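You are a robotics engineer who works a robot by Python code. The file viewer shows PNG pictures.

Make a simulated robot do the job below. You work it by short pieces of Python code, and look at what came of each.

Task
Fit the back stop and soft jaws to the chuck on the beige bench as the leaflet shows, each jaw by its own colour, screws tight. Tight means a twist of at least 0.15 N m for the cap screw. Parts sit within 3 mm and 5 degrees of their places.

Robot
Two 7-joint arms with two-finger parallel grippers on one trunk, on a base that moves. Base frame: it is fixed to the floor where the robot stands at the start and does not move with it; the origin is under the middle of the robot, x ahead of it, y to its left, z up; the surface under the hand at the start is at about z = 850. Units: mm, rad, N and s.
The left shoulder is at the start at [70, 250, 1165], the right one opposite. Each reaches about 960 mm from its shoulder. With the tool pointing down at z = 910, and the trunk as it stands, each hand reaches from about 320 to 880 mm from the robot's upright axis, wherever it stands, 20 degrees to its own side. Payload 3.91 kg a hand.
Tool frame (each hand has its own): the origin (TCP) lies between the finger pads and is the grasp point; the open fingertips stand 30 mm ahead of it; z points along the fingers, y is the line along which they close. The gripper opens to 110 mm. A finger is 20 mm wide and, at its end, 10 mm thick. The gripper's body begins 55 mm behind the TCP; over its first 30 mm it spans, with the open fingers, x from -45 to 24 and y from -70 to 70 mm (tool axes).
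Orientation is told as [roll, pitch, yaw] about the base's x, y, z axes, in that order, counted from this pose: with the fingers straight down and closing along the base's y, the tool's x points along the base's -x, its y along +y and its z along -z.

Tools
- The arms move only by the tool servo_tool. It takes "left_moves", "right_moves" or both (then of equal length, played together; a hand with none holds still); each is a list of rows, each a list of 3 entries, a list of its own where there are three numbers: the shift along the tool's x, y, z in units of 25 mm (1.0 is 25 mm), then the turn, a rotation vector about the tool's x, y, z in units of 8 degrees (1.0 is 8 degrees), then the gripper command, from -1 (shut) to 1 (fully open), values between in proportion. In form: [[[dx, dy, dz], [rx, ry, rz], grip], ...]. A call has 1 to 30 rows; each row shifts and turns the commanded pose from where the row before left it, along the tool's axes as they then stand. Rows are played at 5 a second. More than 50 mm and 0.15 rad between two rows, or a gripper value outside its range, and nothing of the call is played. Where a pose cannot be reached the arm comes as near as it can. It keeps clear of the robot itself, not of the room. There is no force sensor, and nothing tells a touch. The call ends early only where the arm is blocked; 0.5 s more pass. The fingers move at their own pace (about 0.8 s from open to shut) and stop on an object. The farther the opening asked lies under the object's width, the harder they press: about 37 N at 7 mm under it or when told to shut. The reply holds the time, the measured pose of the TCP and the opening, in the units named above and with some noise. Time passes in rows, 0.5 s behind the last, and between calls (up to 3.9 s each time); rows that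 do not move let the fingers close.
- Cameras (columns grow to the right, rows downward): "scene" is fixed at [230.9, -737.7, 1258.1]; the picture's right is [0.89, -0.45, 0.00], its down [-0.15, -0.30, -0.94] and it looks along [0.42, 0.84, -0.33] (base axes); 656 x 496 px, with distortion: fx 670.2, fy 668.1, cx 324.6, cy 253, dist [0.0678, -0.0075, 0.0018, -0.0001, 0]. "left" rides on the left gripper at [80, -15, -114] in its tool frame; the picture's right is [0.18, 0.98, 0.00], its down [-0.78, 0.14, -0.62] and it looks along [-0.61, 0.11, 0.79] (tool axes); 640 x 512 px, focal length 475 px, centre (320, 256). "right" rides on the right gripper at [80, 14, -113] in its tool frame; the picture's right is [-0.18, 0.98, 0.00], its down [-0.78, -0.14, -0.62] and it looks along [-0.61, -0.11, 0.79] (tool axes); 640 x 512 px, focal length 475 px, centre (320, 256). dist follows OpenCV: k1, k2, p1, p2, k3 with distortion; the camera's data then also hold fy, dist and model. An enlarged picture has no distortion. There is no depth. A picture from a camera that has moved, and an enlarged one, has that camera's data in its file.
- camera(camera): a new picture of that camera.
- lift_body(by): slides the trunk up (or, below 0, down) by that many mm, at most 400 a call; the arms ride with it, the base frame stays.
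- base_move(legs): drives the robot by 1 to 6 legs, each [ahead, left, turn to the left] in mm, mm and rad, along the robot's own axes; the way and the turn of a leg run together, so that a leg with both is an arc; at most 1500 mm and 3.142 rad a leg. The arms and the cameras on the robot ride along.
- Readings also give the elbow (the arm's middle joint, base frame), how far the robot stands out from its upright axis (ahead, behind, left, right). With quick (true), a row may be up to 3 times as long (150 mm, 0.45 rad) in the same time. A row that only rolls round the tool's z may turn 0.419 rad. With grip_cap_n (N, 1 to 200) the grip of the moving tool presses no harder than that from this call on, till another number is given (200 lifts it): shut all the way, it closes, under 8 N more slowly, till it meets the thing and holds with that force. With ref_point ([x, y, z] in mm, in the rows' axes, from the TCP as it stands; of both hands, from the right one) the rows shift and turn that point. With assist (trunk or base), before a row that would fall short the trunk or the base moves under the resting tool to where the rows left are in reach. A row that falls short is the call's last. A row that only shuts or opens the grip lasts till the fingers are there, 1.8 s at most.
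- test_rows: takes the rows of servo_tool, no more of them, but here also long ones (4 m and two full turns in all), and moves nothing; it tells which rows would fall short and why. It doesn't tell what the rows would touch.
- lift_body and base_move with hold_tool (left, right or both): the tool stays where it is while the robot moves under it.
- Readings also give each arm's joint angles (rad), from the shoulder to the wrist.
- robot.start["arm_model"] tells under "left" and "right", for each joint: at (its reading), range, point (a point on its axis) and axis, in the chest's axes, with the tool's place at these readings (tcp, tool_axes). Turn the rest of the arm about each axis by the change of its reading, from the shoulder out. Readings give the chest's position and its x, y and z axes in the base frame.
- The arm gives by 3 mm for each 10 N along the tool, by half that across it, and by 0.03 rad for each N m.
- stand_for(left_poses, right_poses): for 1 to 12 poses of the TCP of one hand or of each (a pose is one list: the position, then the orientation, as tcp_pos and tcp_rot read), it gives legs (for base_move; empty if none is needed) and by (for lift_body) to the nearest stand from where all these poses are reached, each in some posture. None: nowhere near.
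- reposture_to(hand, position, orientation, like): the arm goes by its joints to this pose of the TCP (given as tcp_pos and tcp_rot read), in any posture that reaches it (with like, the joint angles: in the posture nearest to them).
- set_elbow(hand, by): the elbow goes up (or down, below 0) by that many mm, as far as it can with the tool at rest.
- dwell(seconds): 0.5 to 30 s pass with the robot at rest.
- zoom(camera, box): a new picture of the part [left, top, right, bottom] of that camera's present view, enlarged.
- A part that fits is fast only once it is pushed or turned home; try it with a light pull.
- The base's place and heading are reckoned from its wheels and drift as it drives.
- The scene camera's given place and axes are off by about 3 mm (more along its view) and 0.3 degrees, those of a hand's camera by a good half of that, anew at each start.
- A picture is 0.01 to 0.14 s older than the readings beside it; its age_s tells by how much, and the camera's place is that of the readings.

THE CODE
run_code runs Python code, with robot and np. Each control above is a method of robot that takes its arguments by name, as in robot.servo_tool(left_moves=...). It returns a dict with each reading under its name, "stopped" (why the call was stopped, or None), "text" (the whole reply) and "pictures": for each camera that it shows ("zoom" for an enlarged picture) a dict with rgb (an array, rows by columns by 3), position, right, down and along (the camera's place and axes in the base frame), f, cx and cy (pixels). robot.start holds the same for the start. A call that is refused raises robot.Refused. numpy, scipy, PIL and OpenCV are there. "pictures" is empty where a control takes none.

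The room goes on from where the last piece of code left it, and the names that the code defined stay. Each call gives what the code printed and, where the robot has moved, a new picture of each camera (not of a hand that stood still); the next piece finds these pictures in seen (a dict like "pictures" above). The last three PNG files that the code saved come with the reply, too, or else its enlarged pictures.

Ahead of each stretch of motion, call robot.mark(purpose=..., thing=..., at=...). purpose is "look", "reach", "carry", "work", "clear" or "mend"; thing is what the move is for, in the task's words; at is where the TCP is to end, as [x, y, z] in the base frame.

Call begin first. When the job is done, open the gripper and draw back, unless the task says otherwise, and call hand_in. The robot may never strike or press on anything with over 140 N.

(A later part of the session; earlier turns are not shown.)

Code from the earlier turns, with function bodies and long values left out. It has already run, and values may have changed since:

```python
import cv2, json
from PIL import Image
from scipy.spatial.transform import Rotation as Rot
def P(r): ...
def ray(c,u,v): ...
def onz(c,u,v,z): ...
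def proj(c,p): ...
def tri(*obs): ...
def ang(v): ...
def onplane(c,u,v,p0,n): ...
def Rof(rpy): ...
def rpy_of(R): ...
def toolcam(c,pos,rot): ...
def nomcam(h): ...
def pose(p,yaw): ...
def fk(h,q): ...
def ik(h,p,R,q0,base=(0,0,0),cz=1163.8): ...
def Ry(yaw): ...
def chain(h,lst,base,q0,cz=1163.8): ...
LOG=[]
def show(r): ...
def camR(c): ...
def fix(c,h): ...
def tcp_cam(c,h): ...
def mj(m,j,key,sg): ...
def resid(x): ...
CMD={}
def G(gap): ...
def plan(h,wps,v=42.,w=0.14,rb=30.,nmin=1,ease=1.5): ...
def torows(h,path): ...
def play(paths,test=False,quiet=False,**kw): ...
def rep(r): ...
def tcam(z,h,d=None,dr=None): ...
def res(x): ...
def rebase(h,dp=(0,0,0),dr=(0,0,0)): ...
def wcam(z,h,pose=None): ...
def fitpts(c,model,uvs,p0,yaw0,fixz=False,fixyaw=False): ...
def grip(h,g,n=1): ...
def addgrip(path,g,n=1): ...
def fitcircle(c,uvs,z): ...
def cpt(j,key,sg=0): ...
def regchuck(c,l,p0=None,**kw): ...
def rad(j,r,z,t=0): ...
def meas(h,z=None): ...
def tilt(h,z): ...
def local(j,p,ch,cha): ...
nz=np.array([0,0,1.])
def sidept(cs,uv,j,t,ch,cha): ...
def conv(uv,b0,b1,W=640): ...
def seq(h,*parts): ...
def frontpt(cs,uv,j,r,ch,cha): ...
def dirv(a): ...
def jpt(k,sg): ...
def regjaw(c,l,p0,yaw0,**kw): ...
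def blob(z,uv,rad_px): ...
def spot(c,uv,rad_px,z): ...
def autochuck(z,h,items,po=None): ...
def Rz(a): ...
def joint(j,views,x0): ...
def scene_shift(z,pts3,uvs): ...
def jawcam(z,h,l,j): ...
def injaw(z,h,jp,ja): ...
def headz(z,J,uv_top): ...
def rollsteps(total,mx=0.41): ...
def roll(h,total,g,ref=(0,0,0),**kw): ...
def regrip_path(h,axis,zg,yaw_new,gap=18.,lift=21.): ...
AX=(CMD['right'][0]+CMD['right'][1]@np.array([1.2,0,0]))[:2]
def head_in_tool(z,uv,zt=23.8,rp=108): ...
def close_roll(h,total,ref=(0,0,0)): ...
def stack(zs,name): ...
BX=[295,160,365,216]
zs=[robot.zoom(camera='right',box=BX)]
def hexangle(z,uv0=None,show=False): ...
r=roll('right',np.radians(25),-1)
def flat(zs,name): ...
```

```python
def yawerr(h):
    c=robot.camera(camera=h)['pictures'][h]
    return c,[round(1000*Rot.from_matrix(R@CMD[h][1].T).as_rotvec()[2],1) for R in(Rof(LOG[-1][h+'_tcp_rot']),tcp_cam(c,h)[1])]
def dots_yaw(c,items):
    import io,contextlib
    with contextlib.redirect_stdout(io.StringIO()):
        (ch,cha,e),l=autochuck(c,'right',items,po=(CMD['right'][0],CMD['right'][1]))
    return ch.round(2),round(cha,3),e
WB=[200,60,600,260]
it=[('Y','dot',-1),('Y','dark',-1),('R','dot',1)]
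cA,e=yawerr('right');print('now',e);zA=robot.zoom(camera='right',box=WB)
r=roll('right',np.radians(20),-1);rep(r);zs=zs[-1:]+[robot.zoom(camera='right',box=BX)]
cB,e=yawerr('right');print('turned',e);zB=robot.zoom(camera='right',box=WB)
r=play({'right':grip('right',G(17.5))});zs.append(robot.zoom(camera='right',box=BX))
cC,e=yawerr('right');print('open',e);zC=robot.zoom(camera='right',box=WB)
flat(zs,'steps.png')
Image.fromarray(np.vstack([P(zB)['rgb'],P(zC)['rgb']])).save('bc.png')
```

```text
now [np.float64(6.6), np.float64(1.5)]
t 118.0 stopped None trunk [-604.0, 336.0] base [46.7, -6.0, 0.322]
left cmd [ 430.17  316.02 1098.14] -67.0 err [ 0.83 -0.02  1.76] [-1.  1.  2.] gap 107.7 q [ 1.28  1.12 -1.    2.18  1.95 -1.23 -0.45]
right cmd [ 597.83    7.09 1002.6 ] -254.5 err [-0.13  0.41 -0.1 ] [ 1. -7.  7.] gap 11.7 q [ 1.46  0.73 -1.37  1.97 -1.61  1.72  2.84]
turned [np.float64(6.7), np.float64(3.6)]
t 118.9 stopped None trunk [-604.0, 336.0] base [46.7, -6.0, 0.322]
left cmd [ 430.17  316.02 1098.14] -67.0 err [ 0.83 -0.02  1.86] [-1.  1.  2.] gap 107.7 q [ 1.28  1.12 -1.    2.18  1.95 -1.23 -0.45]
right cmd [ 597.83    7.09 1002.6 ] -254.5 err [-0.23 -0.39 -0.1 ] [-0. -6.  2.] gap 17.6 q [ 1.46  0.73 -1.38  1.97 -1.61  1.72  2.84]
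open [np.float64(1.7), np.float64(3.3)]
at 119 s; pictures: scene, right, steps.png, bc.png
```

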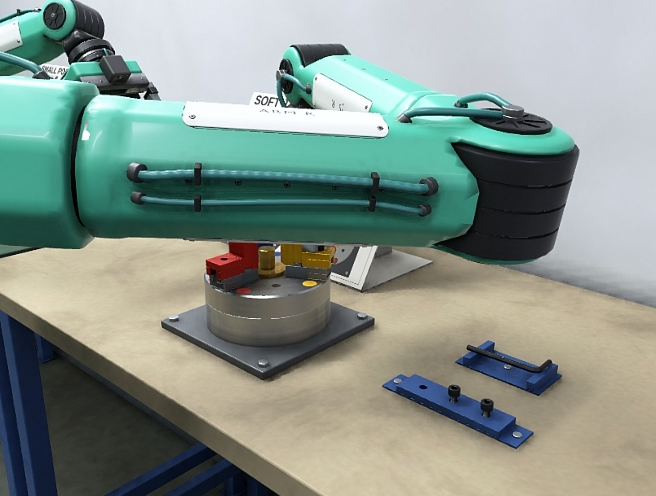

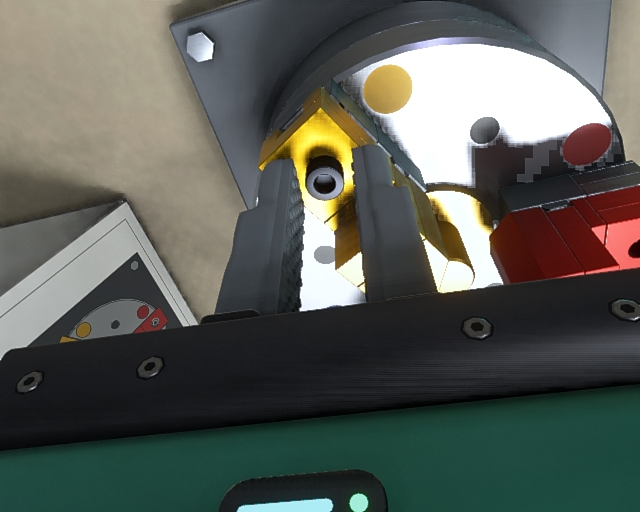

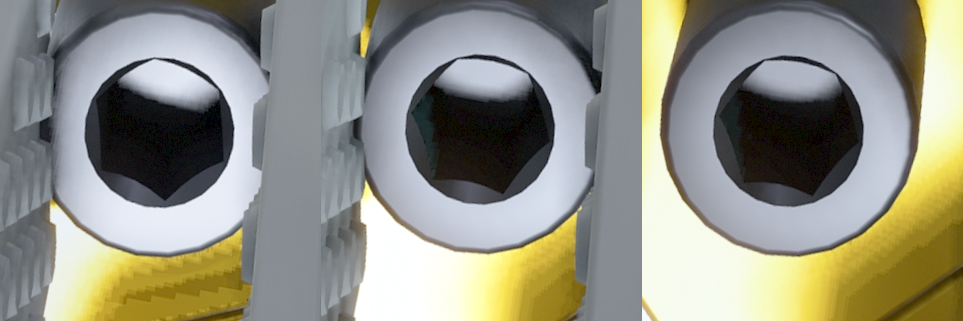

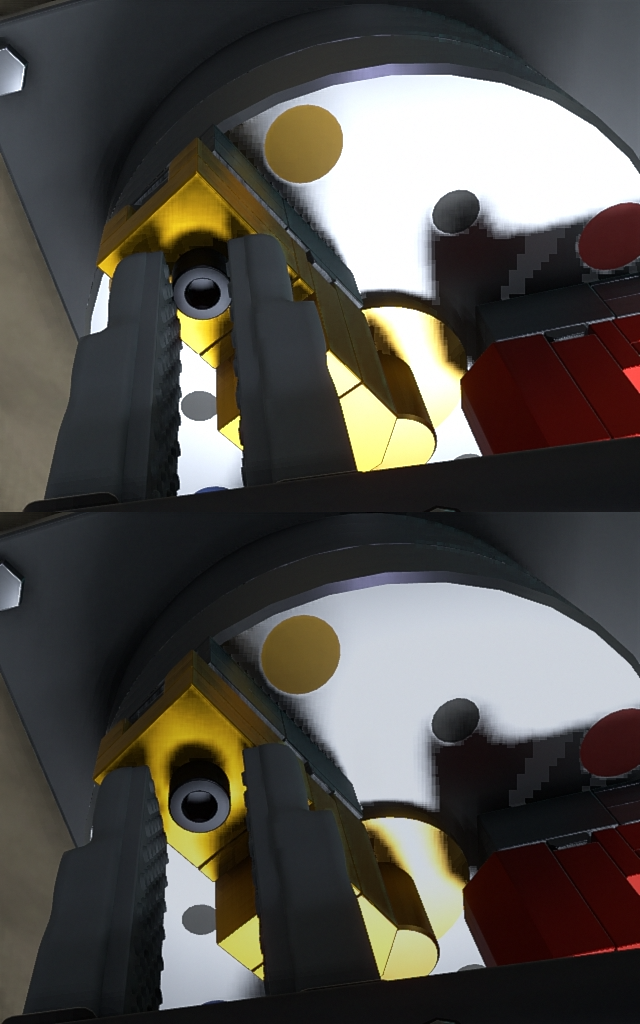

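```python
def springback(z1,z2,items):
    a=dots_yaw(z1,items);b=dots_yaw(z2,items);print(a,b)
    d=np.radians(b[1]-a[1]);print('spring-back %.4f rad = %.2f N m'%(d,d/0.03))
it=[('Y','dot',-1),('Y','dark',-1),('R','dot',1),('Y','dark',1)]
springback(zB,zC,it)
springback(cB,cC,it)
```

```text
(array([543.91,  52.38, 933.94]), np.float64(79.082), 0.9) (array([543.61,  51.4 , 934.59]), np.float64(80.329), 1.06)
spring-back 0.0218 rad = 0.73 N m
(array([544.18,  52.07, 934.33]), np.float64(79.352), 0.78) (array([543.99,  51.4 , 934.68]), np.float64(80.185), 0.99)
spring-back 0.0145 rad = 0.48 N m
at 119 s; pictures: none, as the robot has not moved
```

```python
q0=CMD['right'][0].copy()
pr=seq('right',lambda:plan('right',[(q0+[0,0,45],-244,G(19)),((640,-205,1010),-92,G(26)),((646.5,-228.4,929),-70,G(26))],rb=18,w=0.145))
print(len(pr),play({'right':pr},test=True))
robot.mark(purpose='reach',thing='second cap screw',at=pr[-1][0].tolist())
r=play({'right':pr})
u3=robot.zoom(camera='right',box=[275,100,385,188])
u5=robot.zoom(camera='scene',box=[415,340,495,410])
```

```text
24 every row is in reach
t 125.0 stopped None trunk [-604.0, 336.0] base [46.7, -6.0, 0.322]
left cmd [ 430.17  316.02 1098.14] -67.0 err [0.63 0.28 2.06] [1. 2. 3.] gap 107.7 q [ 1.28  1.11 -1.    2.18  1.95 -1.23 -0.45]
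right cmd [ 646.5 -228.4  929. ] -70.0 err [ 1.   0.2 -1.5] [-1. -9. -2.] gap 25.8 q [ 1.28  1.27 -1.37  1.98 -1.69  1.53 -0.89]
at 125 s; pictures: scene, right, 253_zoom.png, 254_zoom.png
```

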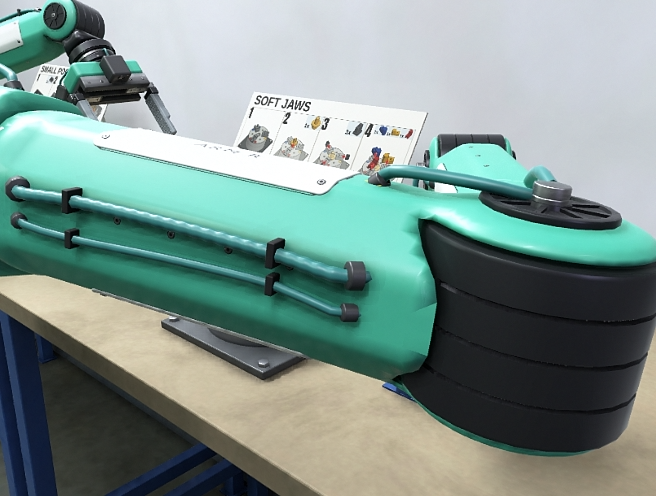

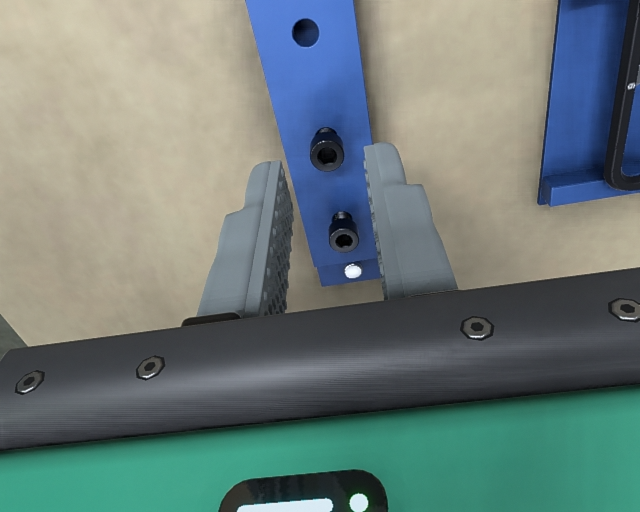

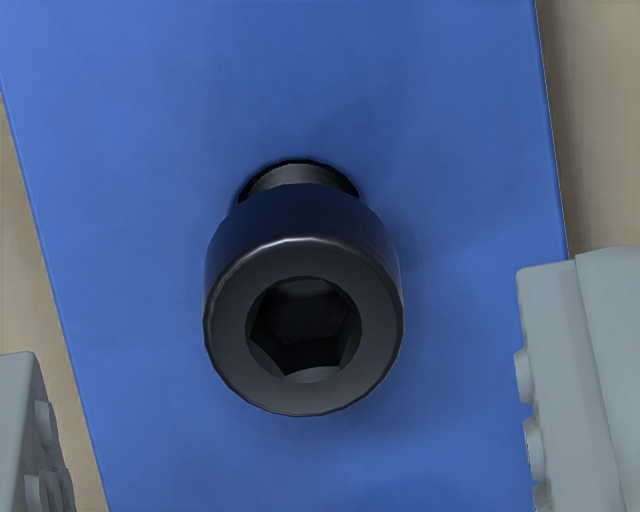

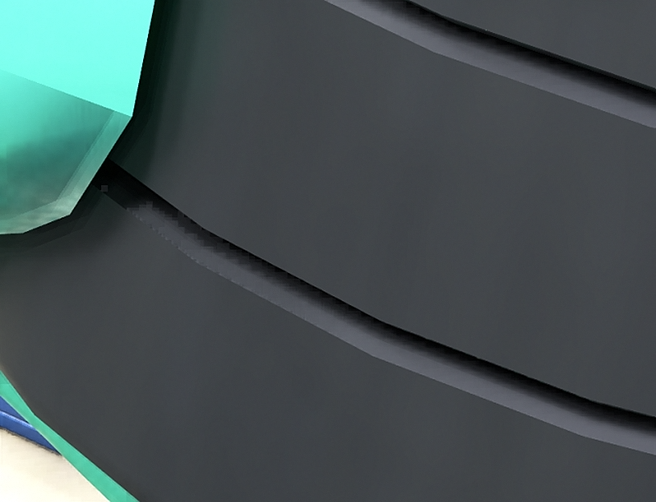

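```python
por=meas('right',u3);c=wcam(u3,'right',por);print(LOG[-1]['right_elbow'])
for z in(877,878,879): print(z,spot(c,(304,327),96,z)[0])
x,_=spot(c,(304,327),96,878.0)
pr=plan('right',[((x[0],x[1],901.8),-70,G(21))],v=10,nmin=4)
pr=addgrip(addgrip(addgrip(pr,G(15)),G(9)),-1)
robot.mark(purpose='reach',thing='second cap screw',at=pr[-1][0].tolist())
r=play({'right':pr})
v3=robot.zoom(camera='right',box=[270,125,380,213])
print(head_in_tool(v3,(332,365)))
```

```text
[438.2, -534.7, 1135.7]
877 [ 647.55 -230.86    6.41]
878 [ 647.44 -230.37    6.37]
879 [ 647.33 -229.89    6.33]
t 127.5 stopped None trunk [-604.0, 336.0] base [46.7, -6.0, 0.322]
left cmd [ 430.17  316.02 1098.14] -67.0 err [0.63 0.18 2.06] [1. 2. 3.] gap 107.7 q [ 1.28  1.12 -1.    2.18  1.95 -1.23 -0.45]
right cmd [ 647.44 -230.37  901.8 ] -70.0 err [ 0.56 -0.73 -1.7 ] [ 9. -2. -1.] gap 12.2 q [ 1.24  1.27 -1.39  1.97 -1.72  1.47 -0.9 ]
[ 0.12 -0.32  4.97]
at 128 s; pictures: scene, right, 257_zoom.png
```

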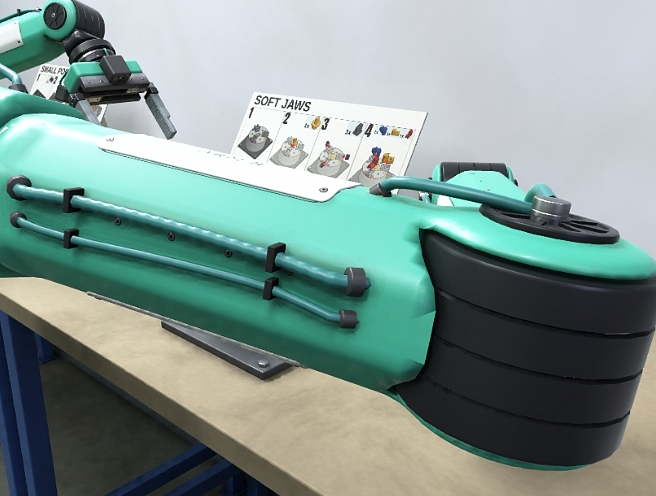

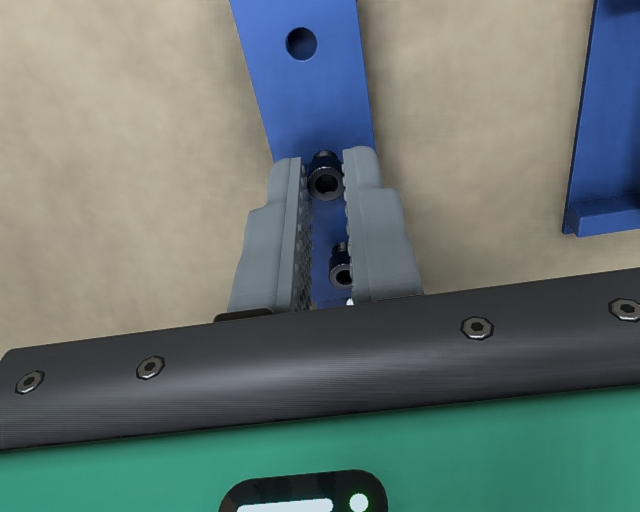

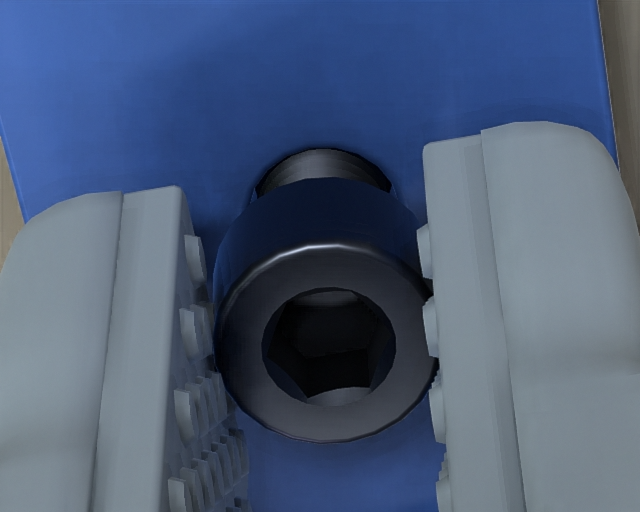

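```python
SH=onplane(tcam(v3,'right'),329,346,np.array([0,0,23.8]),nz);print(SH)
q0=CMD['right'][0].copy();yw=80.5
tgt=rad('B',72.1,1027,0.2)-Ry(yw)@np.array([SH[0],0,0])+[0,1,0]
pr=seq('right',lambda:plan('right',[(q0+[0,0,22],-70,-1)],v=10),lambda:plan('right',[(q0+[-8,35,150],-45,-1),((tgt[0]+1,tgt[1],1060),72,-1),(tgt,yw,-1)],rb=22,v=34,w=0.145))
print(len(pr),play({'right':pr},test=True));print(np.array([np.r_[b[0],b[3]] for b in pr[-6:]]))
robot.mark(purpose='carry',thing='cap screw for the blue jaw',at=tgt.tolist())
r=play({'right':pr})
w1=robot.zoom(camera='right',box=[220,50,440,226])
w2=robot.zoom(camera='left',box=[290,85,410,205])
```

```text
[ 1.52 -0.07 23.8 ]
25 every row is in reach
[[ 575.11   54.15 1058.17   45.92]
 [ 569.46   76.05 1058.73   53.9 ]
 [ 563.82   97.96 1059.29   61.88]
 [ 558.57  117.99 1057.15   69.86]
 [ 555.97  125.74 1037.33   77.84]
 [ 555.65  125.74 1027.     80.5 ]]
t 133.0 stopped None trunk [-604.0, 336.0] base [46.7, -6.0, 0.322]
left cmd [ 430.17  316.02 1098.14] -67.0 err [0.23 0.38 2.16] [-1.  1.  1.] gap 107.7 q [ 1.26  1.11 -0.99  2.18  1.94 -1.23 -0.45]
right cmd [ 555.65  125.74 1027.  ] 80.5 err [ 0.75 -1.44  1.  ] [ 7. -4.  2.] gap 12.2 q [ 1.53  0.43 -1.4   1.84 -1.57  1.72 -2.81]
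at 133 s; pictures: scene, right, 261_zoom.png, 262_zoom.png
```

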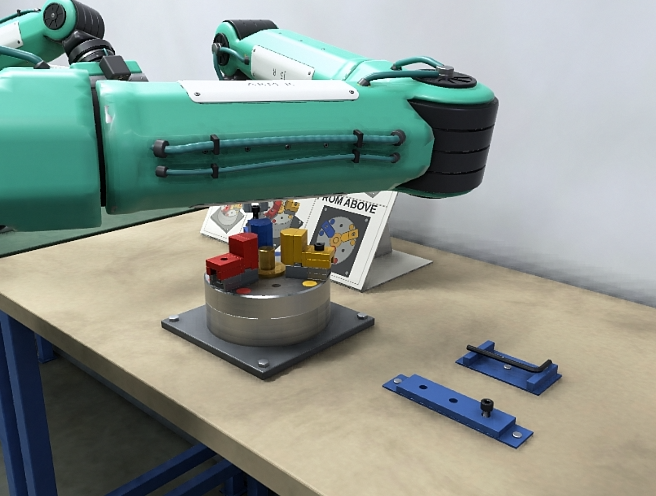

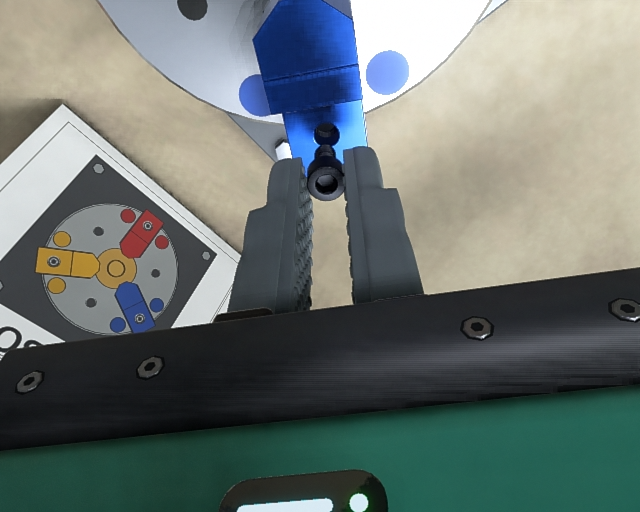

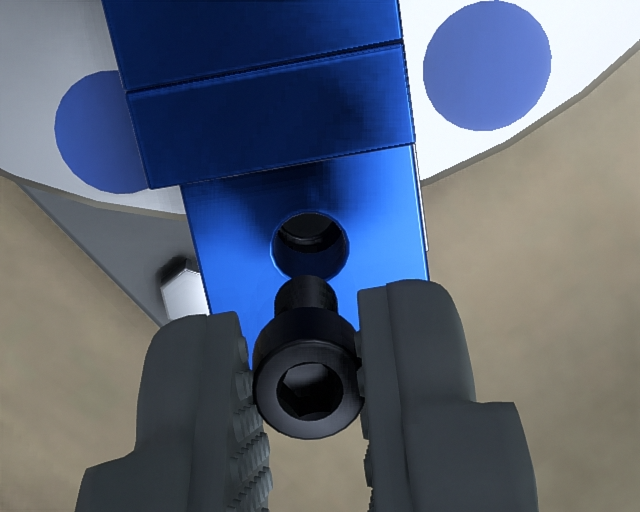

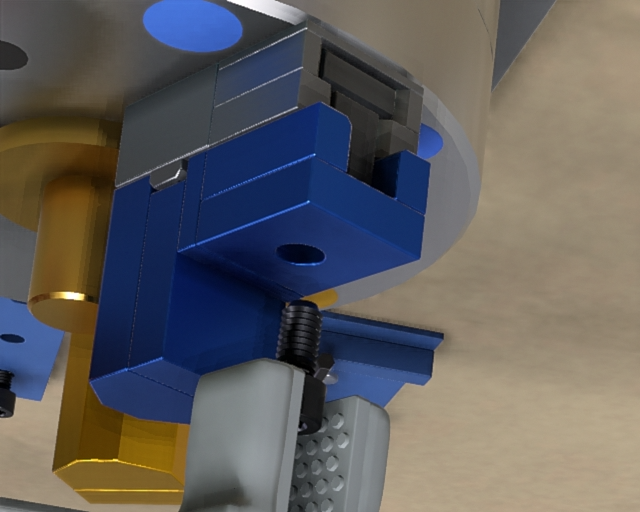

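```python
w3=robot.zoom(camera='right',box=[285,115,375,205])
w4=robot.zoom(camera='left',box=[320,120,375,164])
Jh=jawcam(w1,'right',[('tseam',-1,126,92),('tseam',1,403,40),('step',-1,149,190),('step',1,415,143),('hole',0,310,247)],'B')
Jl=jawcam(w2,'left',[('out',1,308,202),('out',-1,421,260),('seam',1,195,244),('stepb',1,177,251),('step',1,162,357),('tseam',1,131,369),('sh',1,89,380),('outb',1,321,102),('outb',-1,430,160),('hole',0,301,254)],'B')
ch_=injaw(w1,'right',*Jh);cl_=injaw(w2,'left',*Jl)
print('hole',tri((ch_,310,247),(cl_,301,254)))
print('tip',tri((ch_,305,302),(cl_,301,313)))
print('head by hand',onz(ch_,309,391,CMD['right'][0][2]-23.8-Jh[0][2]))
```

```text
right jaw [554.64 122.41 950.44] 80.6 0.86
left jaw [553.41 121.99 948.17] 80.64 1.38
hole (array([ 0.08, -0.03, 19.47]), [0.05, 0.05])
tip (array([ 1.5 , -0.86, 31.67]), [0.17, 0.17])
head by hand [ 2.07 -0.76 52.76]
at 133 s; pictures: 264_zoom.png, 265_zoom.png
```

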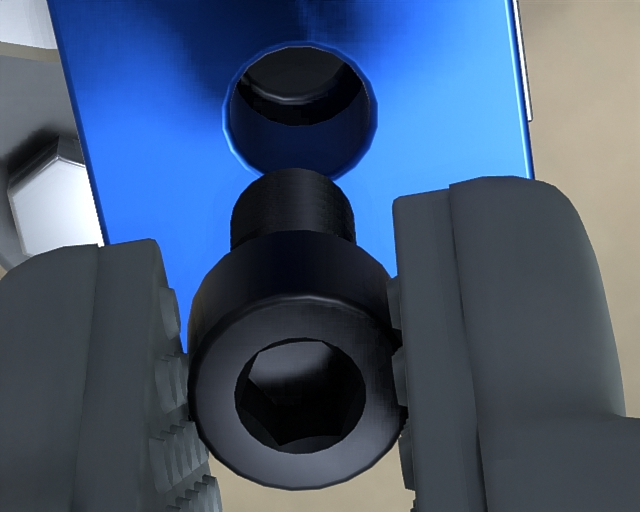

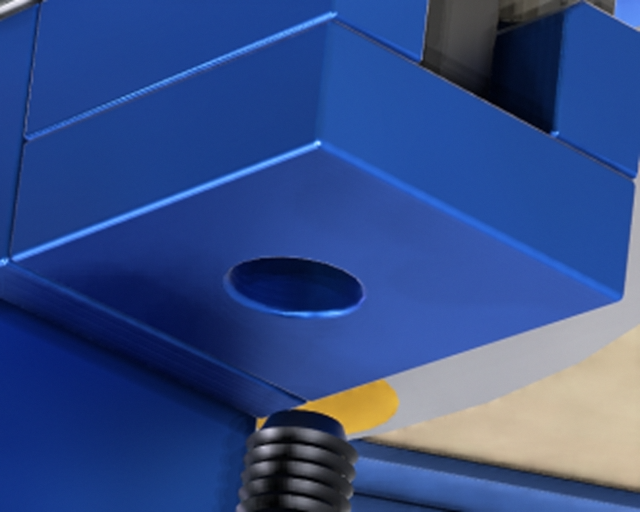

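```python
ch_=injaw(w3,'right',*Jh);cl_=injaw(w4,'left',*Jl)
hp,e=tri((ch_,300,113),(cl_,294,286));print('hole',hp,e)
tp,e=tri((ch_,293,221),(cl_,300,449));print('tip thread',tp,e)
nh=fitcircle(ch_,[(243,78),(268,97),(295,103),(325,92),(347,68)],8.3);print('nut hole',nh)
aim=(hp[:2]+nh[0][:2])/2;off=aim-tp[:2];print(off)
p0=CMD['right'][0].copy();o=off[0]*dirv(80.6)+off[1]*dirv(170.6)
dz=-23.3-(tp[2]-30.84);print(dz)
pr=plan('right',[(p0+o+[0,0,-5],80.5,-1),(p0+o+[0,0,dz],80.5,-1)],v=4,rb=1)
robot.mark(purpose='carry',thing='cap screw into the blue jaw',at=pr[-1][0].tolist())
r=play({'right':pr})
x1=robot.zoom(camera='right',box=[270,125,380,213])
x2=robot.zoom(camera='left',box=[320,120,375,164])
```

```text
hole [-0.05  0.03 19.55] [0.05, 0.05]
tip thread [ 1.59 -0.84 31.81] [0.0, 0.0]
nut hole (array([ 0.02, -0.46,  4.16]), 0.04)
[-1.61  0.63]
-24.271169427210147
t 134.8 stopped None trunk [-604.0, 336.0] base [46.7, -6.0, 0.322]
left cmd [ 430.17  316.02 1098.14] -67.0 err [-0.17  0.28  2.36] [0. 0. 2.] gap 107.7 q [ 1.26  1.11 -0.99  2.18  1.94 -1.23 -0.45]
right cmd [ 554.77  124.26 1002.73] 80.5 err [0.53 0.24 3.47] [ 3. -4.  0.] gap 12.2 q [ 1.5   0.43 -1.42  1.85 -1.61  1.7  -2.81]
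at 135 s; pictures: scene, right, 267_zoom.png, 268_zoom.png
```

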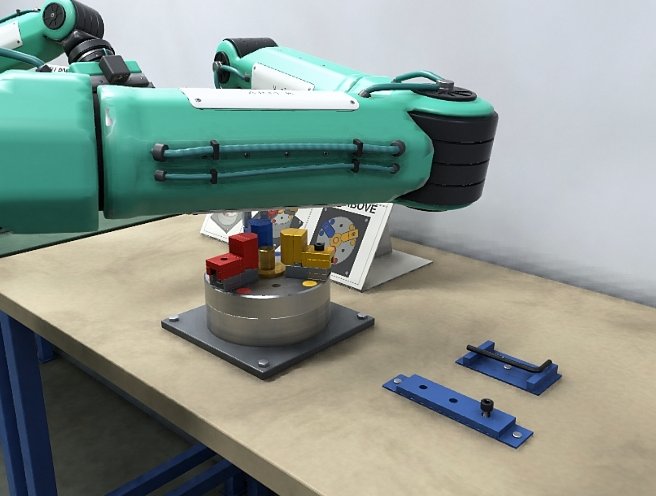

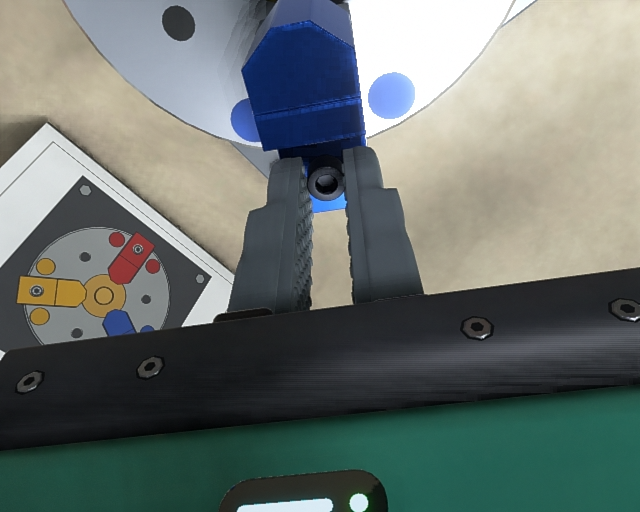

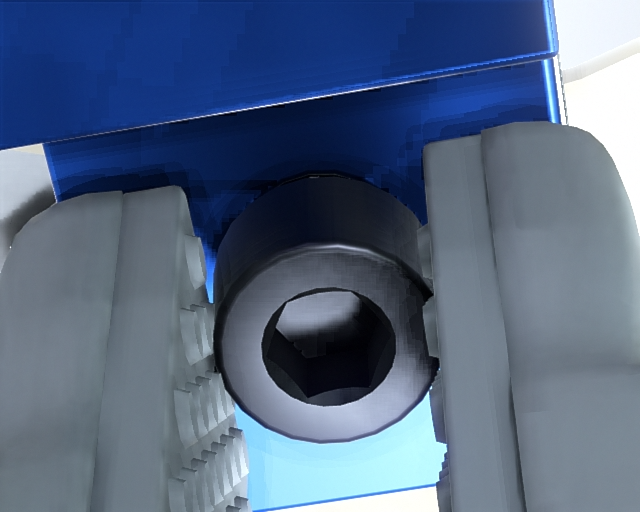

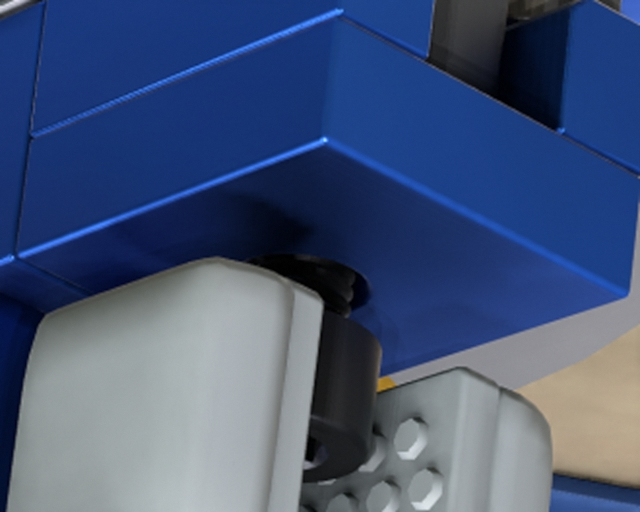

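```python
robot.mark(purpose='work',thing='cap screw of the blue jaw',at=CMD['right'][0].tolist())
r=roll('right',np.radians(329),-1,ref=(1.5,0,0));rep(r)
x3=robot.zoom(camera='right',box=[270,125,380,213])
x4=robot.zoom(camera='left',box=[320,120,375,164])
```

```text
t 138.4 stopped None trunk [-604.0, 336.0] base [46.7, -6.0, 0.322]
left cmd [ 430.17  316.02 1098.14] -67.0 err [0.13 0.48 2.16] [1. 1. 2.] gap 107.7 q [ 1.28  1.11 -1.    2.18  1.96 -1.23 -0.45]
right cmd [ 553.97  124.17 1002.73] -248.5 err [0.13 0.33 2.17] [ 2. -7.  7.] gap 12.2 q [ 1.44  0.41 -1.34  1.85 -1.65  1.77  2.92]
at 138 s; pictures: scene, right, 271_zoom.png, 272_zoom.png
```

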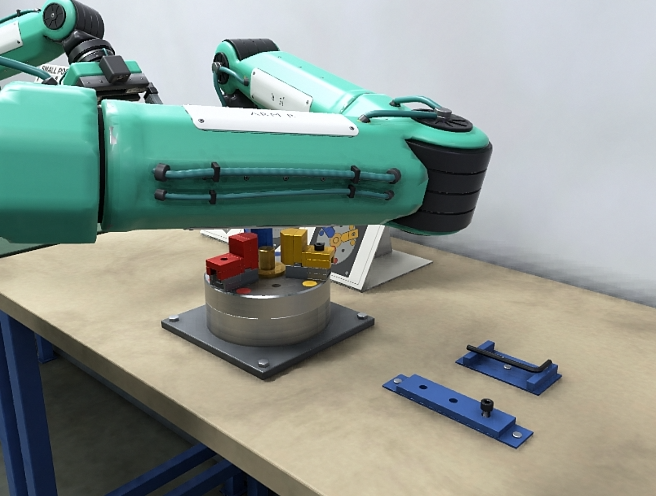

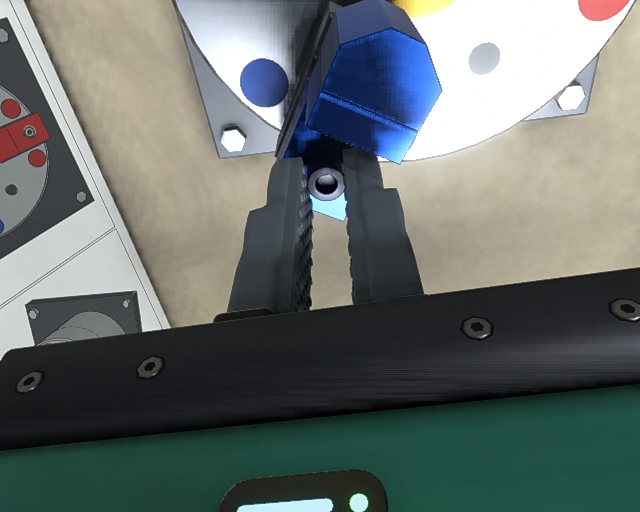

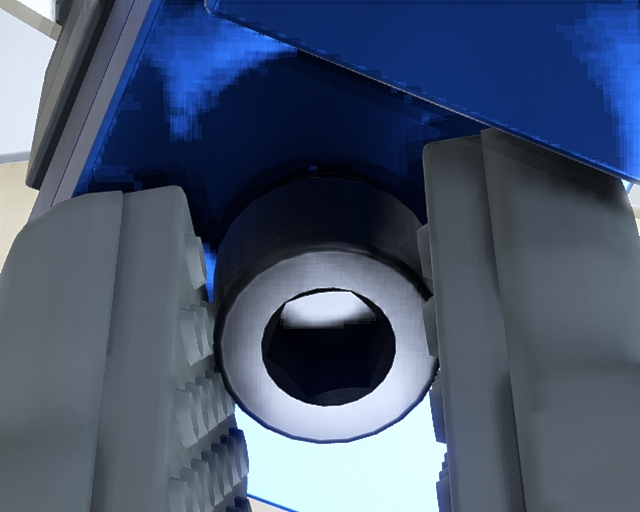

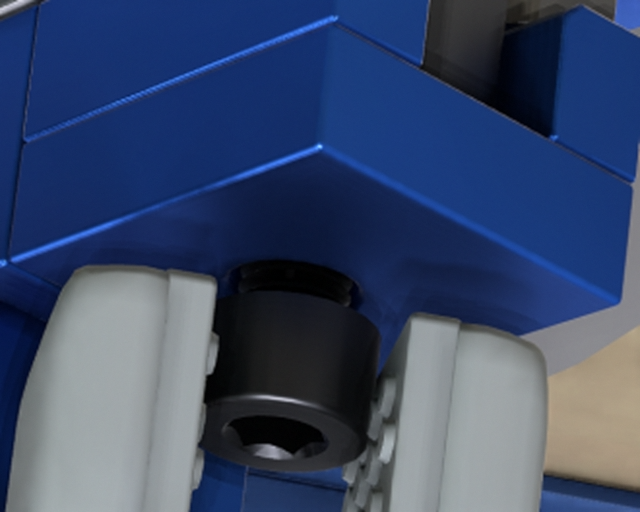

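```python
AX=(CMD['right'][0]+CMD['right'][1]@np.array([1.5,0,0]))[:2];print(AX)
def cycle(zg,y0,y1,uv=(333,365),tol=2.0):
    r=play({'right':regrip_path('right',AX,zg,y0,gap=17.5)},quiet=True)
    if r['stopped']: return None
    z=robot.zoom(camera='right',box=[270,125,380,213]);x=head_in_tool(z,uv);print('head in tool',x,'z',r['right_tcp_pos'][2])
    if np.linalg.norm(x[:2])>tol or abs(x[2]-6.28)>0.3: print('check');return None
    zb=robot.zoom(camera='right',box=BX)
    r=close_roll('right',np.radians(y0-y1),ref=(round(float(x[0]),2),0,0) if abs(x[0])>0.5 else (0,0,0));rep(r)
    return None if r['stopped'] else (zb,robot.zoom(camera='right',box=BX))
zs=[]
for zg in(1003.9,1002.8):
    o=cycle(zg,85,-248.5)
    if o is None: break
    zs+=list(o)
if zs: flat(zs,'steps.png')
Image.fromarray(P(robot.zoom(camera='left',box=[320,120,375,164]))['rgb']).save('sc.png')
```

```text
[554.52 122.78]
head in tool [-0.92 -0.34  6.36] z 1005.6
t 148.2 stopped None trunk [-604.0, 336.0] base [46.7, -6.0, 0.322]
left cmd [ 430.17  316.02 1098.14] -67.0 err [0.53 0.58 2.06] [1. 1. 2.] gap 107.7 q [ 1.27  1.11 -0.98  2.18  1.95 -1.24 -0.45]
right cmd [ 554.94  122.84 1003.9 ] -248.5 err [ 1.06 -2.04  0.6 ] [  2. -10.  -2.] gap 11.7 q [ 1.48  0.43 -1.39  1.86 -1.62  1.73  2.93]
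head in tool [-1.24  0.02  6.4 ] z 1002.1
t 157.3 stopped None trunk [-604.0, 336.0] base [46.7, -6.1, 0.322]
left cmd [ 430.17  316.02 1098.14] -67.0 err [0.73 0.18 1.66] [1. 1. 2.] gap 107.7 q [ 1.27  1.11 -0.99  2.18  1.95 -1.23 -0.45]
right cmd [ 555.08  122.86 1002.8 ] -248.5 err [ 0.22 -1.76 -0.9 ] [-2. -8. -0.] gap 12.1 q [ 1.46  0.43 -1.38  1.86 -1.64  1.74  2.93]
at 157 s; pictures: scene, steps.png, sc.png
```

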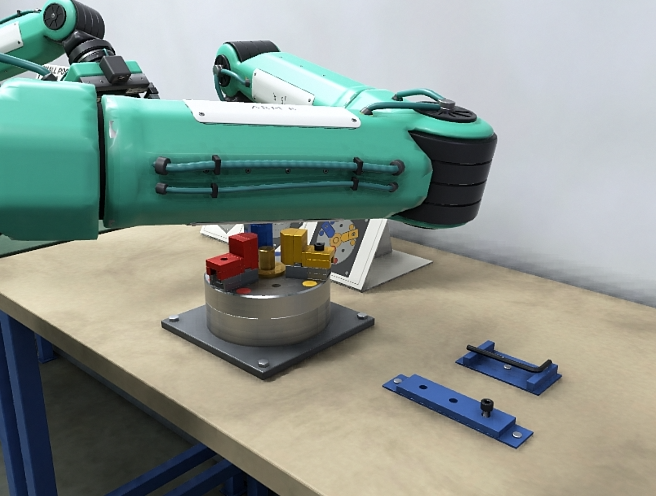

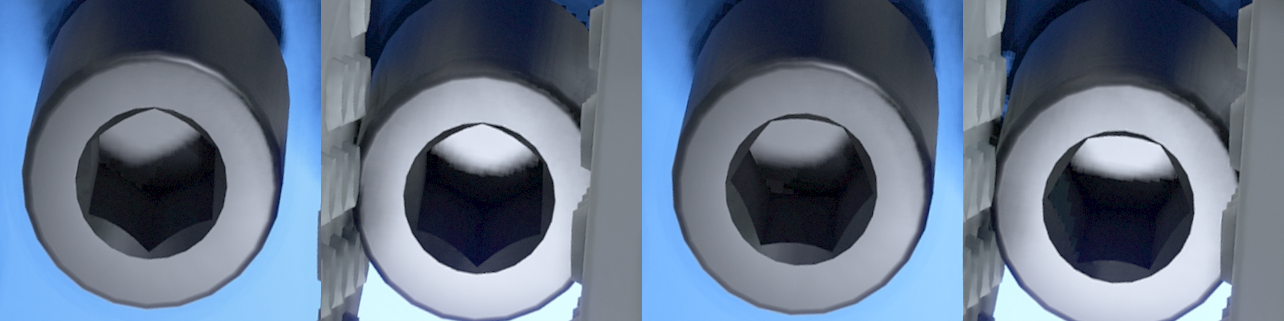

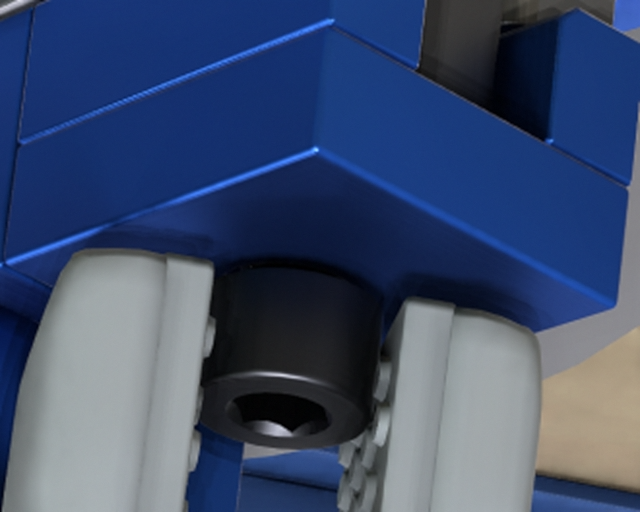

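```python
AX=AX+0.8*dirv(85)[:2]
o=cycle(1002.5,85,-248.5)
if o: flat(list(o),'steps.png')
Image.fromarray(P(robot.zoom(camera='left',box=[320,100,395,164]))['rgb']).save('sc.png')
```

```text
head in tool [0.8  0.31 6.45] z 1002.3
t 166.2 stopped None trunk [-604.0, 336.0] base [46.6, -6.1, 0.322]
left cmd [ 430.17  316.02 1098.14] -67.0 err [0.53 0.38 1.76] [1. 1. 2.] gap 107.7 q [ 1.27  1.11 -0.99  2.18  1.95 -1.23 -0.45]
right cmd [ 554.23  123.52 1002.5 ] -248.5 err [ 0.47 -1.52 -1.1 ] [ 7. -6.  4.] gap 11.6 q [ 1.45  0.43 -1.36  1.86 -1.64  1.75  2.92]
at 166 s; pictures: scene, steps.png, sc.png
```

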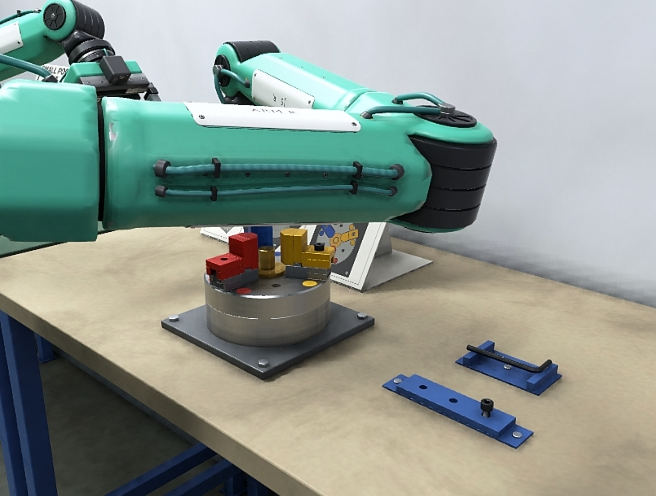

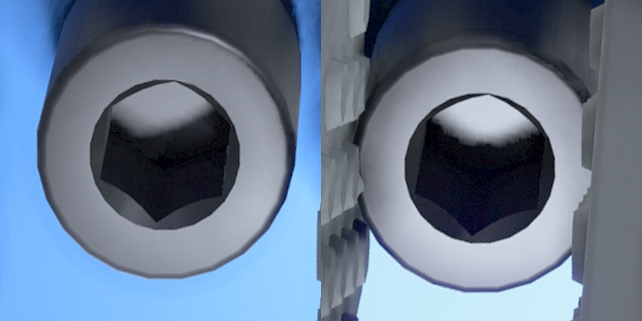

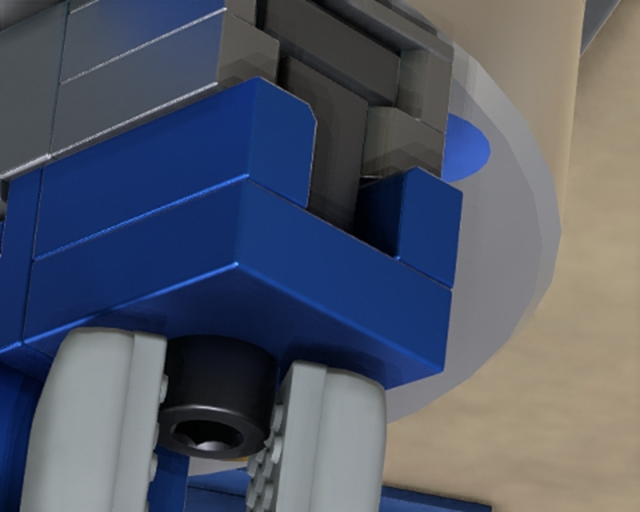

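```python
AX=AX-0.4*dirv(85)[:2]
o=cycle(1002.4,85,-90)
zs=list(o)
r=roll('right',np.radians(35),-1);rep(r);zs.append(robot.zoom(camera='right',box=BX))
flat(zs,'steps.png')
zB=robot.zoom(camera='right',box=[120,0,560,320])
Image.fromarray(P(zB)['rgb']).save('sc.png')
```

```text
head in tool [-0.3  -0.09  6.28] z 1001.8
t 174.0 stopped None trunk [-604.0, 336.0] base [46.7, -6.0, 0.322]
left cmd [ 430.17  316.02 1098.14] -67.0 err [0.63 0.48 1.66] [1. 1. 2.] gap 107.7 q [ 1.26  1.11 -0.99  2.18  1.94 -1.23 -0.45]
right cmd [ 554.56  123.18 1002.4 ] -90.0 err [ 0.84 -1.68  0.1 ] [ 10. -10.   3.] gap 12.1 q [ 1.43  0.42 -1.34  1.86 -1.67  1.76  0.15]
t 174.9 stopped None trunk [-604.0, 336.0] base [46.6, -6.1, 0.322]
left cmd [ 430.17  316.02 1098.14] -67.0 err [ 0.23 -0.02  2.06] [1. 0. 2.] gap 107.7 q [ 1.27  1.11 -0.98  2.18  1.95 -1.24 -0.45]
right cmd [ 554.56  123.18 1002.4 ] -125.0 err [-0.06 -2.38  1.  ] [ 2. -2. 12.] gap 10.5 q [ 1.49  0.43 -1.4   1.85 -1.61  1.72  0.76]
at 175 s; pictures: scene, right, steps.png, sc.png
```

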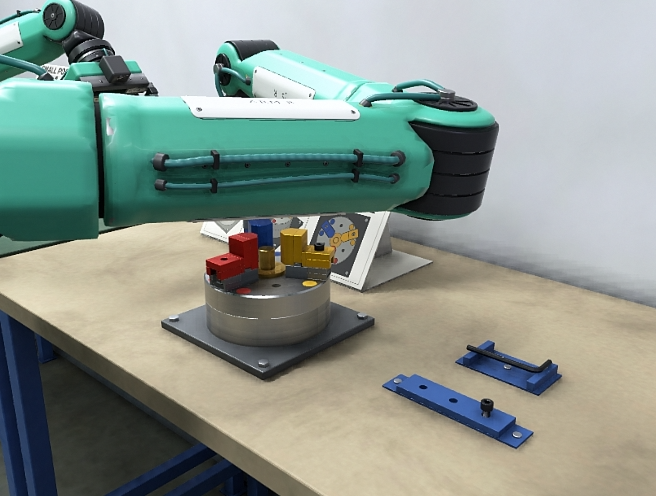

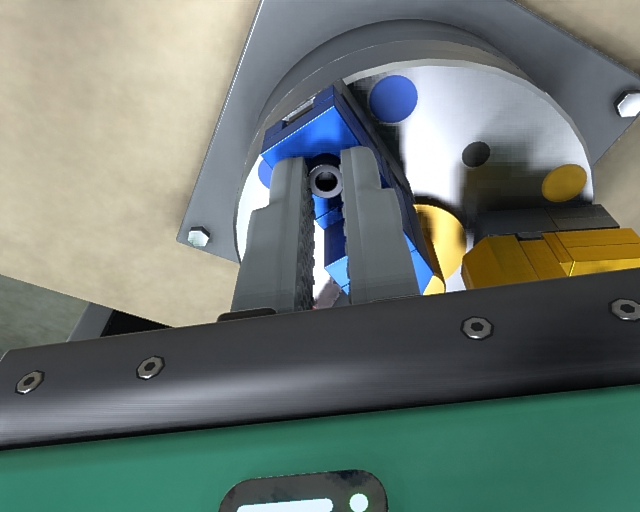

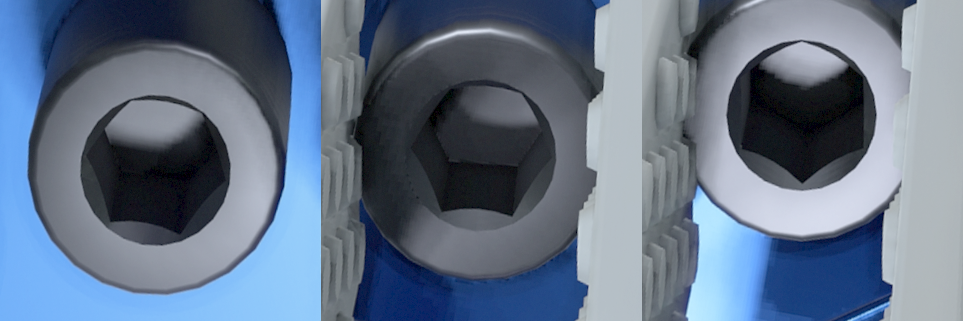

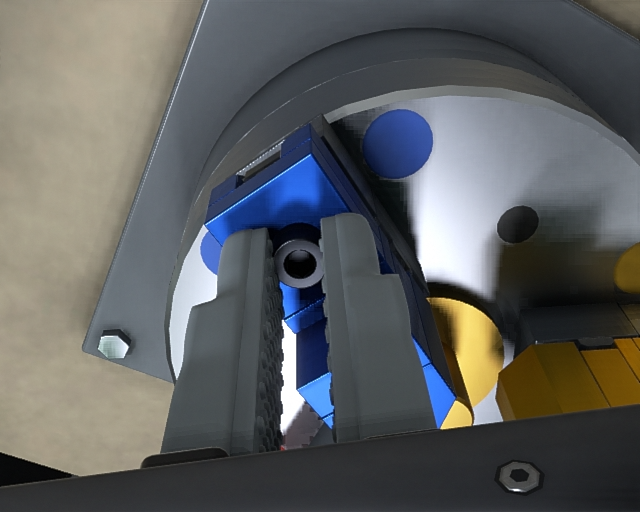

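```python
it=[('B','dot',-1),('B','dark',-1),('Y','dot',1)]
WB=[300,40,620,296]
r=roll('right',np.radians(8),-1);rep(r);zs=zs[-1:]+[robot.zoom(camera='right',box=BX)]
zB=robot.zoom(camera='right',box=WB);cB=robot.camera(camera='right')['pictures']['right']
r=play({'right':grip('right',G(17.5))});zs.append(robot.zoom(camera='right',box=BX))
zC=robot.zoom(camera='right',box=WB);cC=robot.camera(camera='right')['pictures']['right']
springback(zB,zC,it);springback(cB,cC,it)
flat(zs,'steps.png')
Image.fromarray(np.hstack([P(zB)['rgb'],P(zC)['rgb']])).save('bc.png')
```

```text
t 175.7 stopped None trunk [-604.0, 336.0] base [46.7, -6.0, 0.322]
left cmd [ 430.17  316.02 1098.14] -67.0 err [0.33 0.08 1.86] [1. 1. 2.] gap 107.7 q [ 1.27  1.11 -0.98  2.18  1.95 -1.24 -0.45]
right cmd [ 554.56  123.18 1002.4 ] -133.0 err [-0.16 -2.08  1.  ] [ 2. -2. 11.] gap 10.6 q [ 1.49  0.43 -1.4   1.85 -1.61  1.72  0.9 ]
t 176.3 stopped None trunk [-604.0, 336.0] base [46.7, -6.0, 0.322]
left cmd [ 430.17  316.02 1098.14] -67.0 err [0.53 0.28 1.76] [1. 1. 2.] gap 107.7 q [ 1.27  1.11 -0.98  2.18  1.95 -1.24 -0.45]
right cmd [ 554.56  123.18 1002.4 ] -133.0 err [ 0.54 -1.78  0.2 ] [0. 0. 2.] gap 17.7 q [ 1.49  0.43 -1.4   1.85 -1.61  1.72  0.91]
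(array([542.43,  54.58, 934.07]), np.float64(79.237), 0.14) (array([543.32,  53.57, 933.8 ]), np.float64(80.253), 0.13)
spring-back 0.0177 rad = 0.59 N m
(array([542.45,  54.75, 934.18]), np.float64(79.273), 0.08) (array([543.32,  53.71, 933.73]), np.float64(80.241), 0.12)
spring-back 0.0169 rad = 0.56 N m
at 176 s; pictures: scene, right, steps.png, bc.png
```

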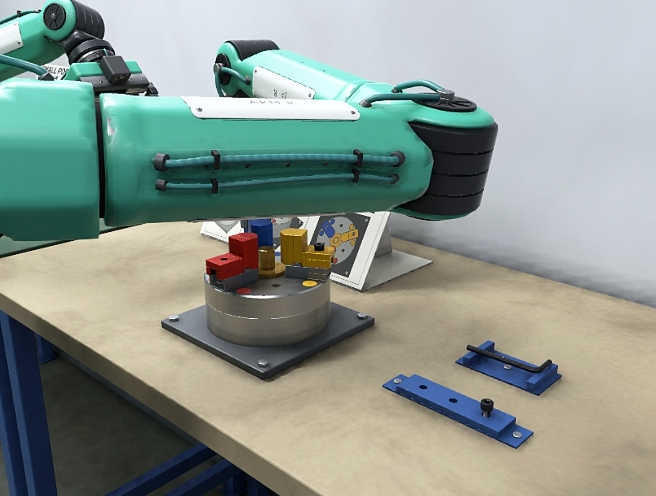

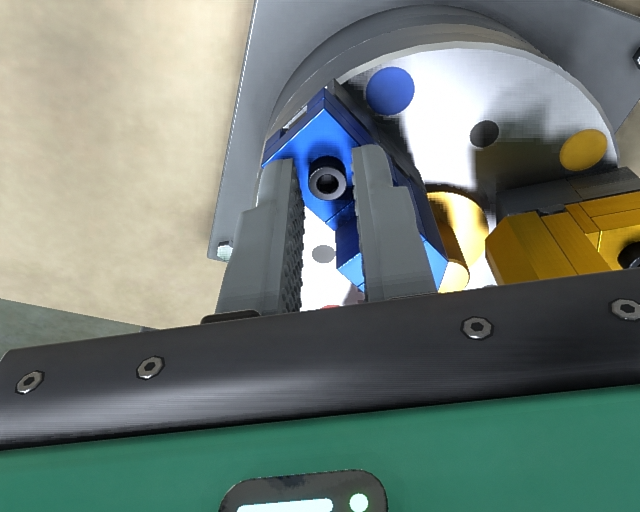

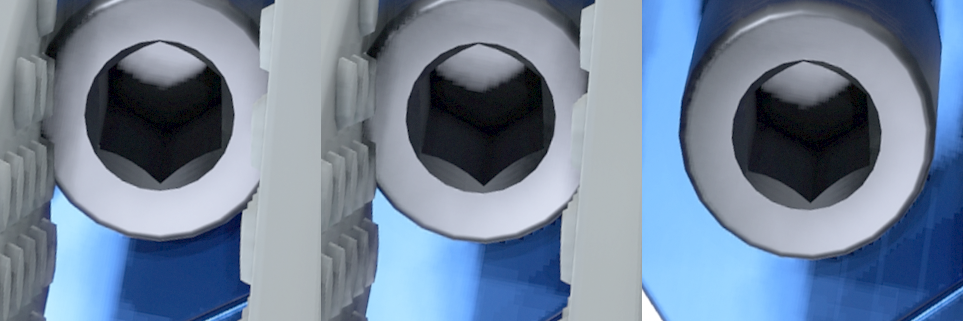

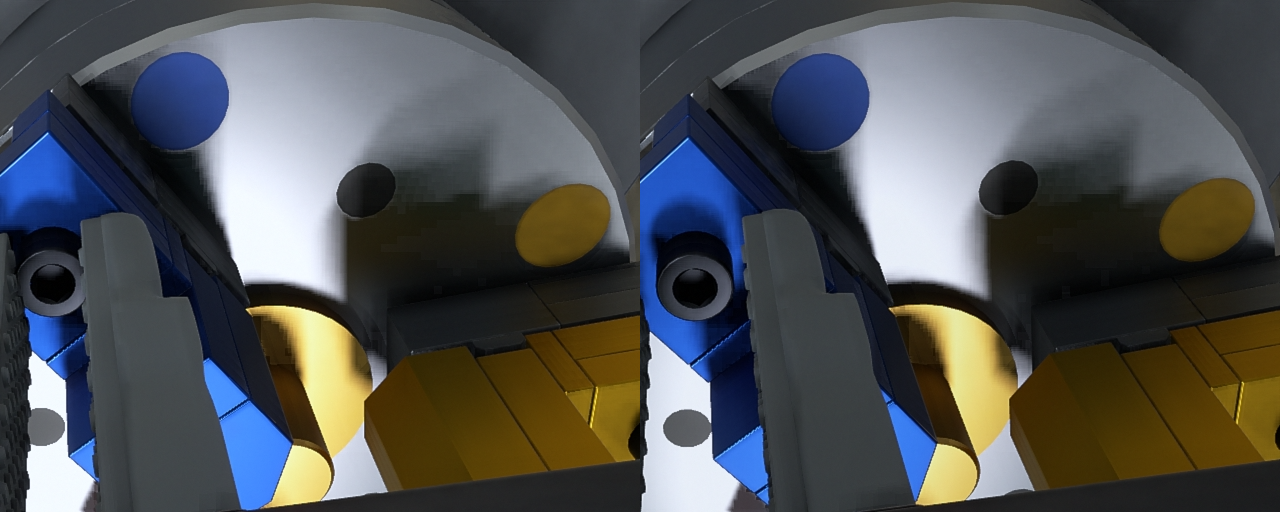

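```python
q0=CMD['right'][0].copy()
pr=plan('right',[(q0+[0,0,62],-127,G(19)),((648,-225,1030),-48,G(26)),((660.8,-267.6,929),-30,G(26))],rb=20,w=0.14,v=36)
print(len(pr),play({'right':pr},test=True));print(np.array([np.r_[b[0],b[3]] for b in pr[:5]]))
robot.mark(purpose='reach',thing='third cap screw',at=pr[-1][0].tolist())
r=play({'right':pr})
u3=robot.zoom(camera='right',box=[275,100,385,188])
```

```text
17 every row is in reach
[[ 554.56  123.18 1013.54 -131.92]
 [ 554.59  123.06 1046.97 -128.66]
 [ 560.57  100.76 1062.19 -121.91]
 [ 569.2    68.62 1059.01 -114.62]
 [ 577.82   36.47 1055.83 -107.33]]
t 180.2 stopped None trunk [-604.0, 336.0] base [46.7, -6.0, 0.322]
left cmd [ 430.17  316.02 1098.14] -67.0 err [ 2.13 -1.22  1.96] [0. 2. 1.] gap 107.7 q [ 1.26  1.11 -0.99  2.18  1.94 -1.23 -0.45]
right cmd [ 660.8 -267.6  929. ] -30.0 err [ 1.8 -2.8 -0.7] [ 1. -3.  1.] gap 25.9 q [ 1.31  1.33 -1.4   1.93 -1.66  1.5  -1.71]
at 180 s; pictures: scene, right, 313_zoom.png
```

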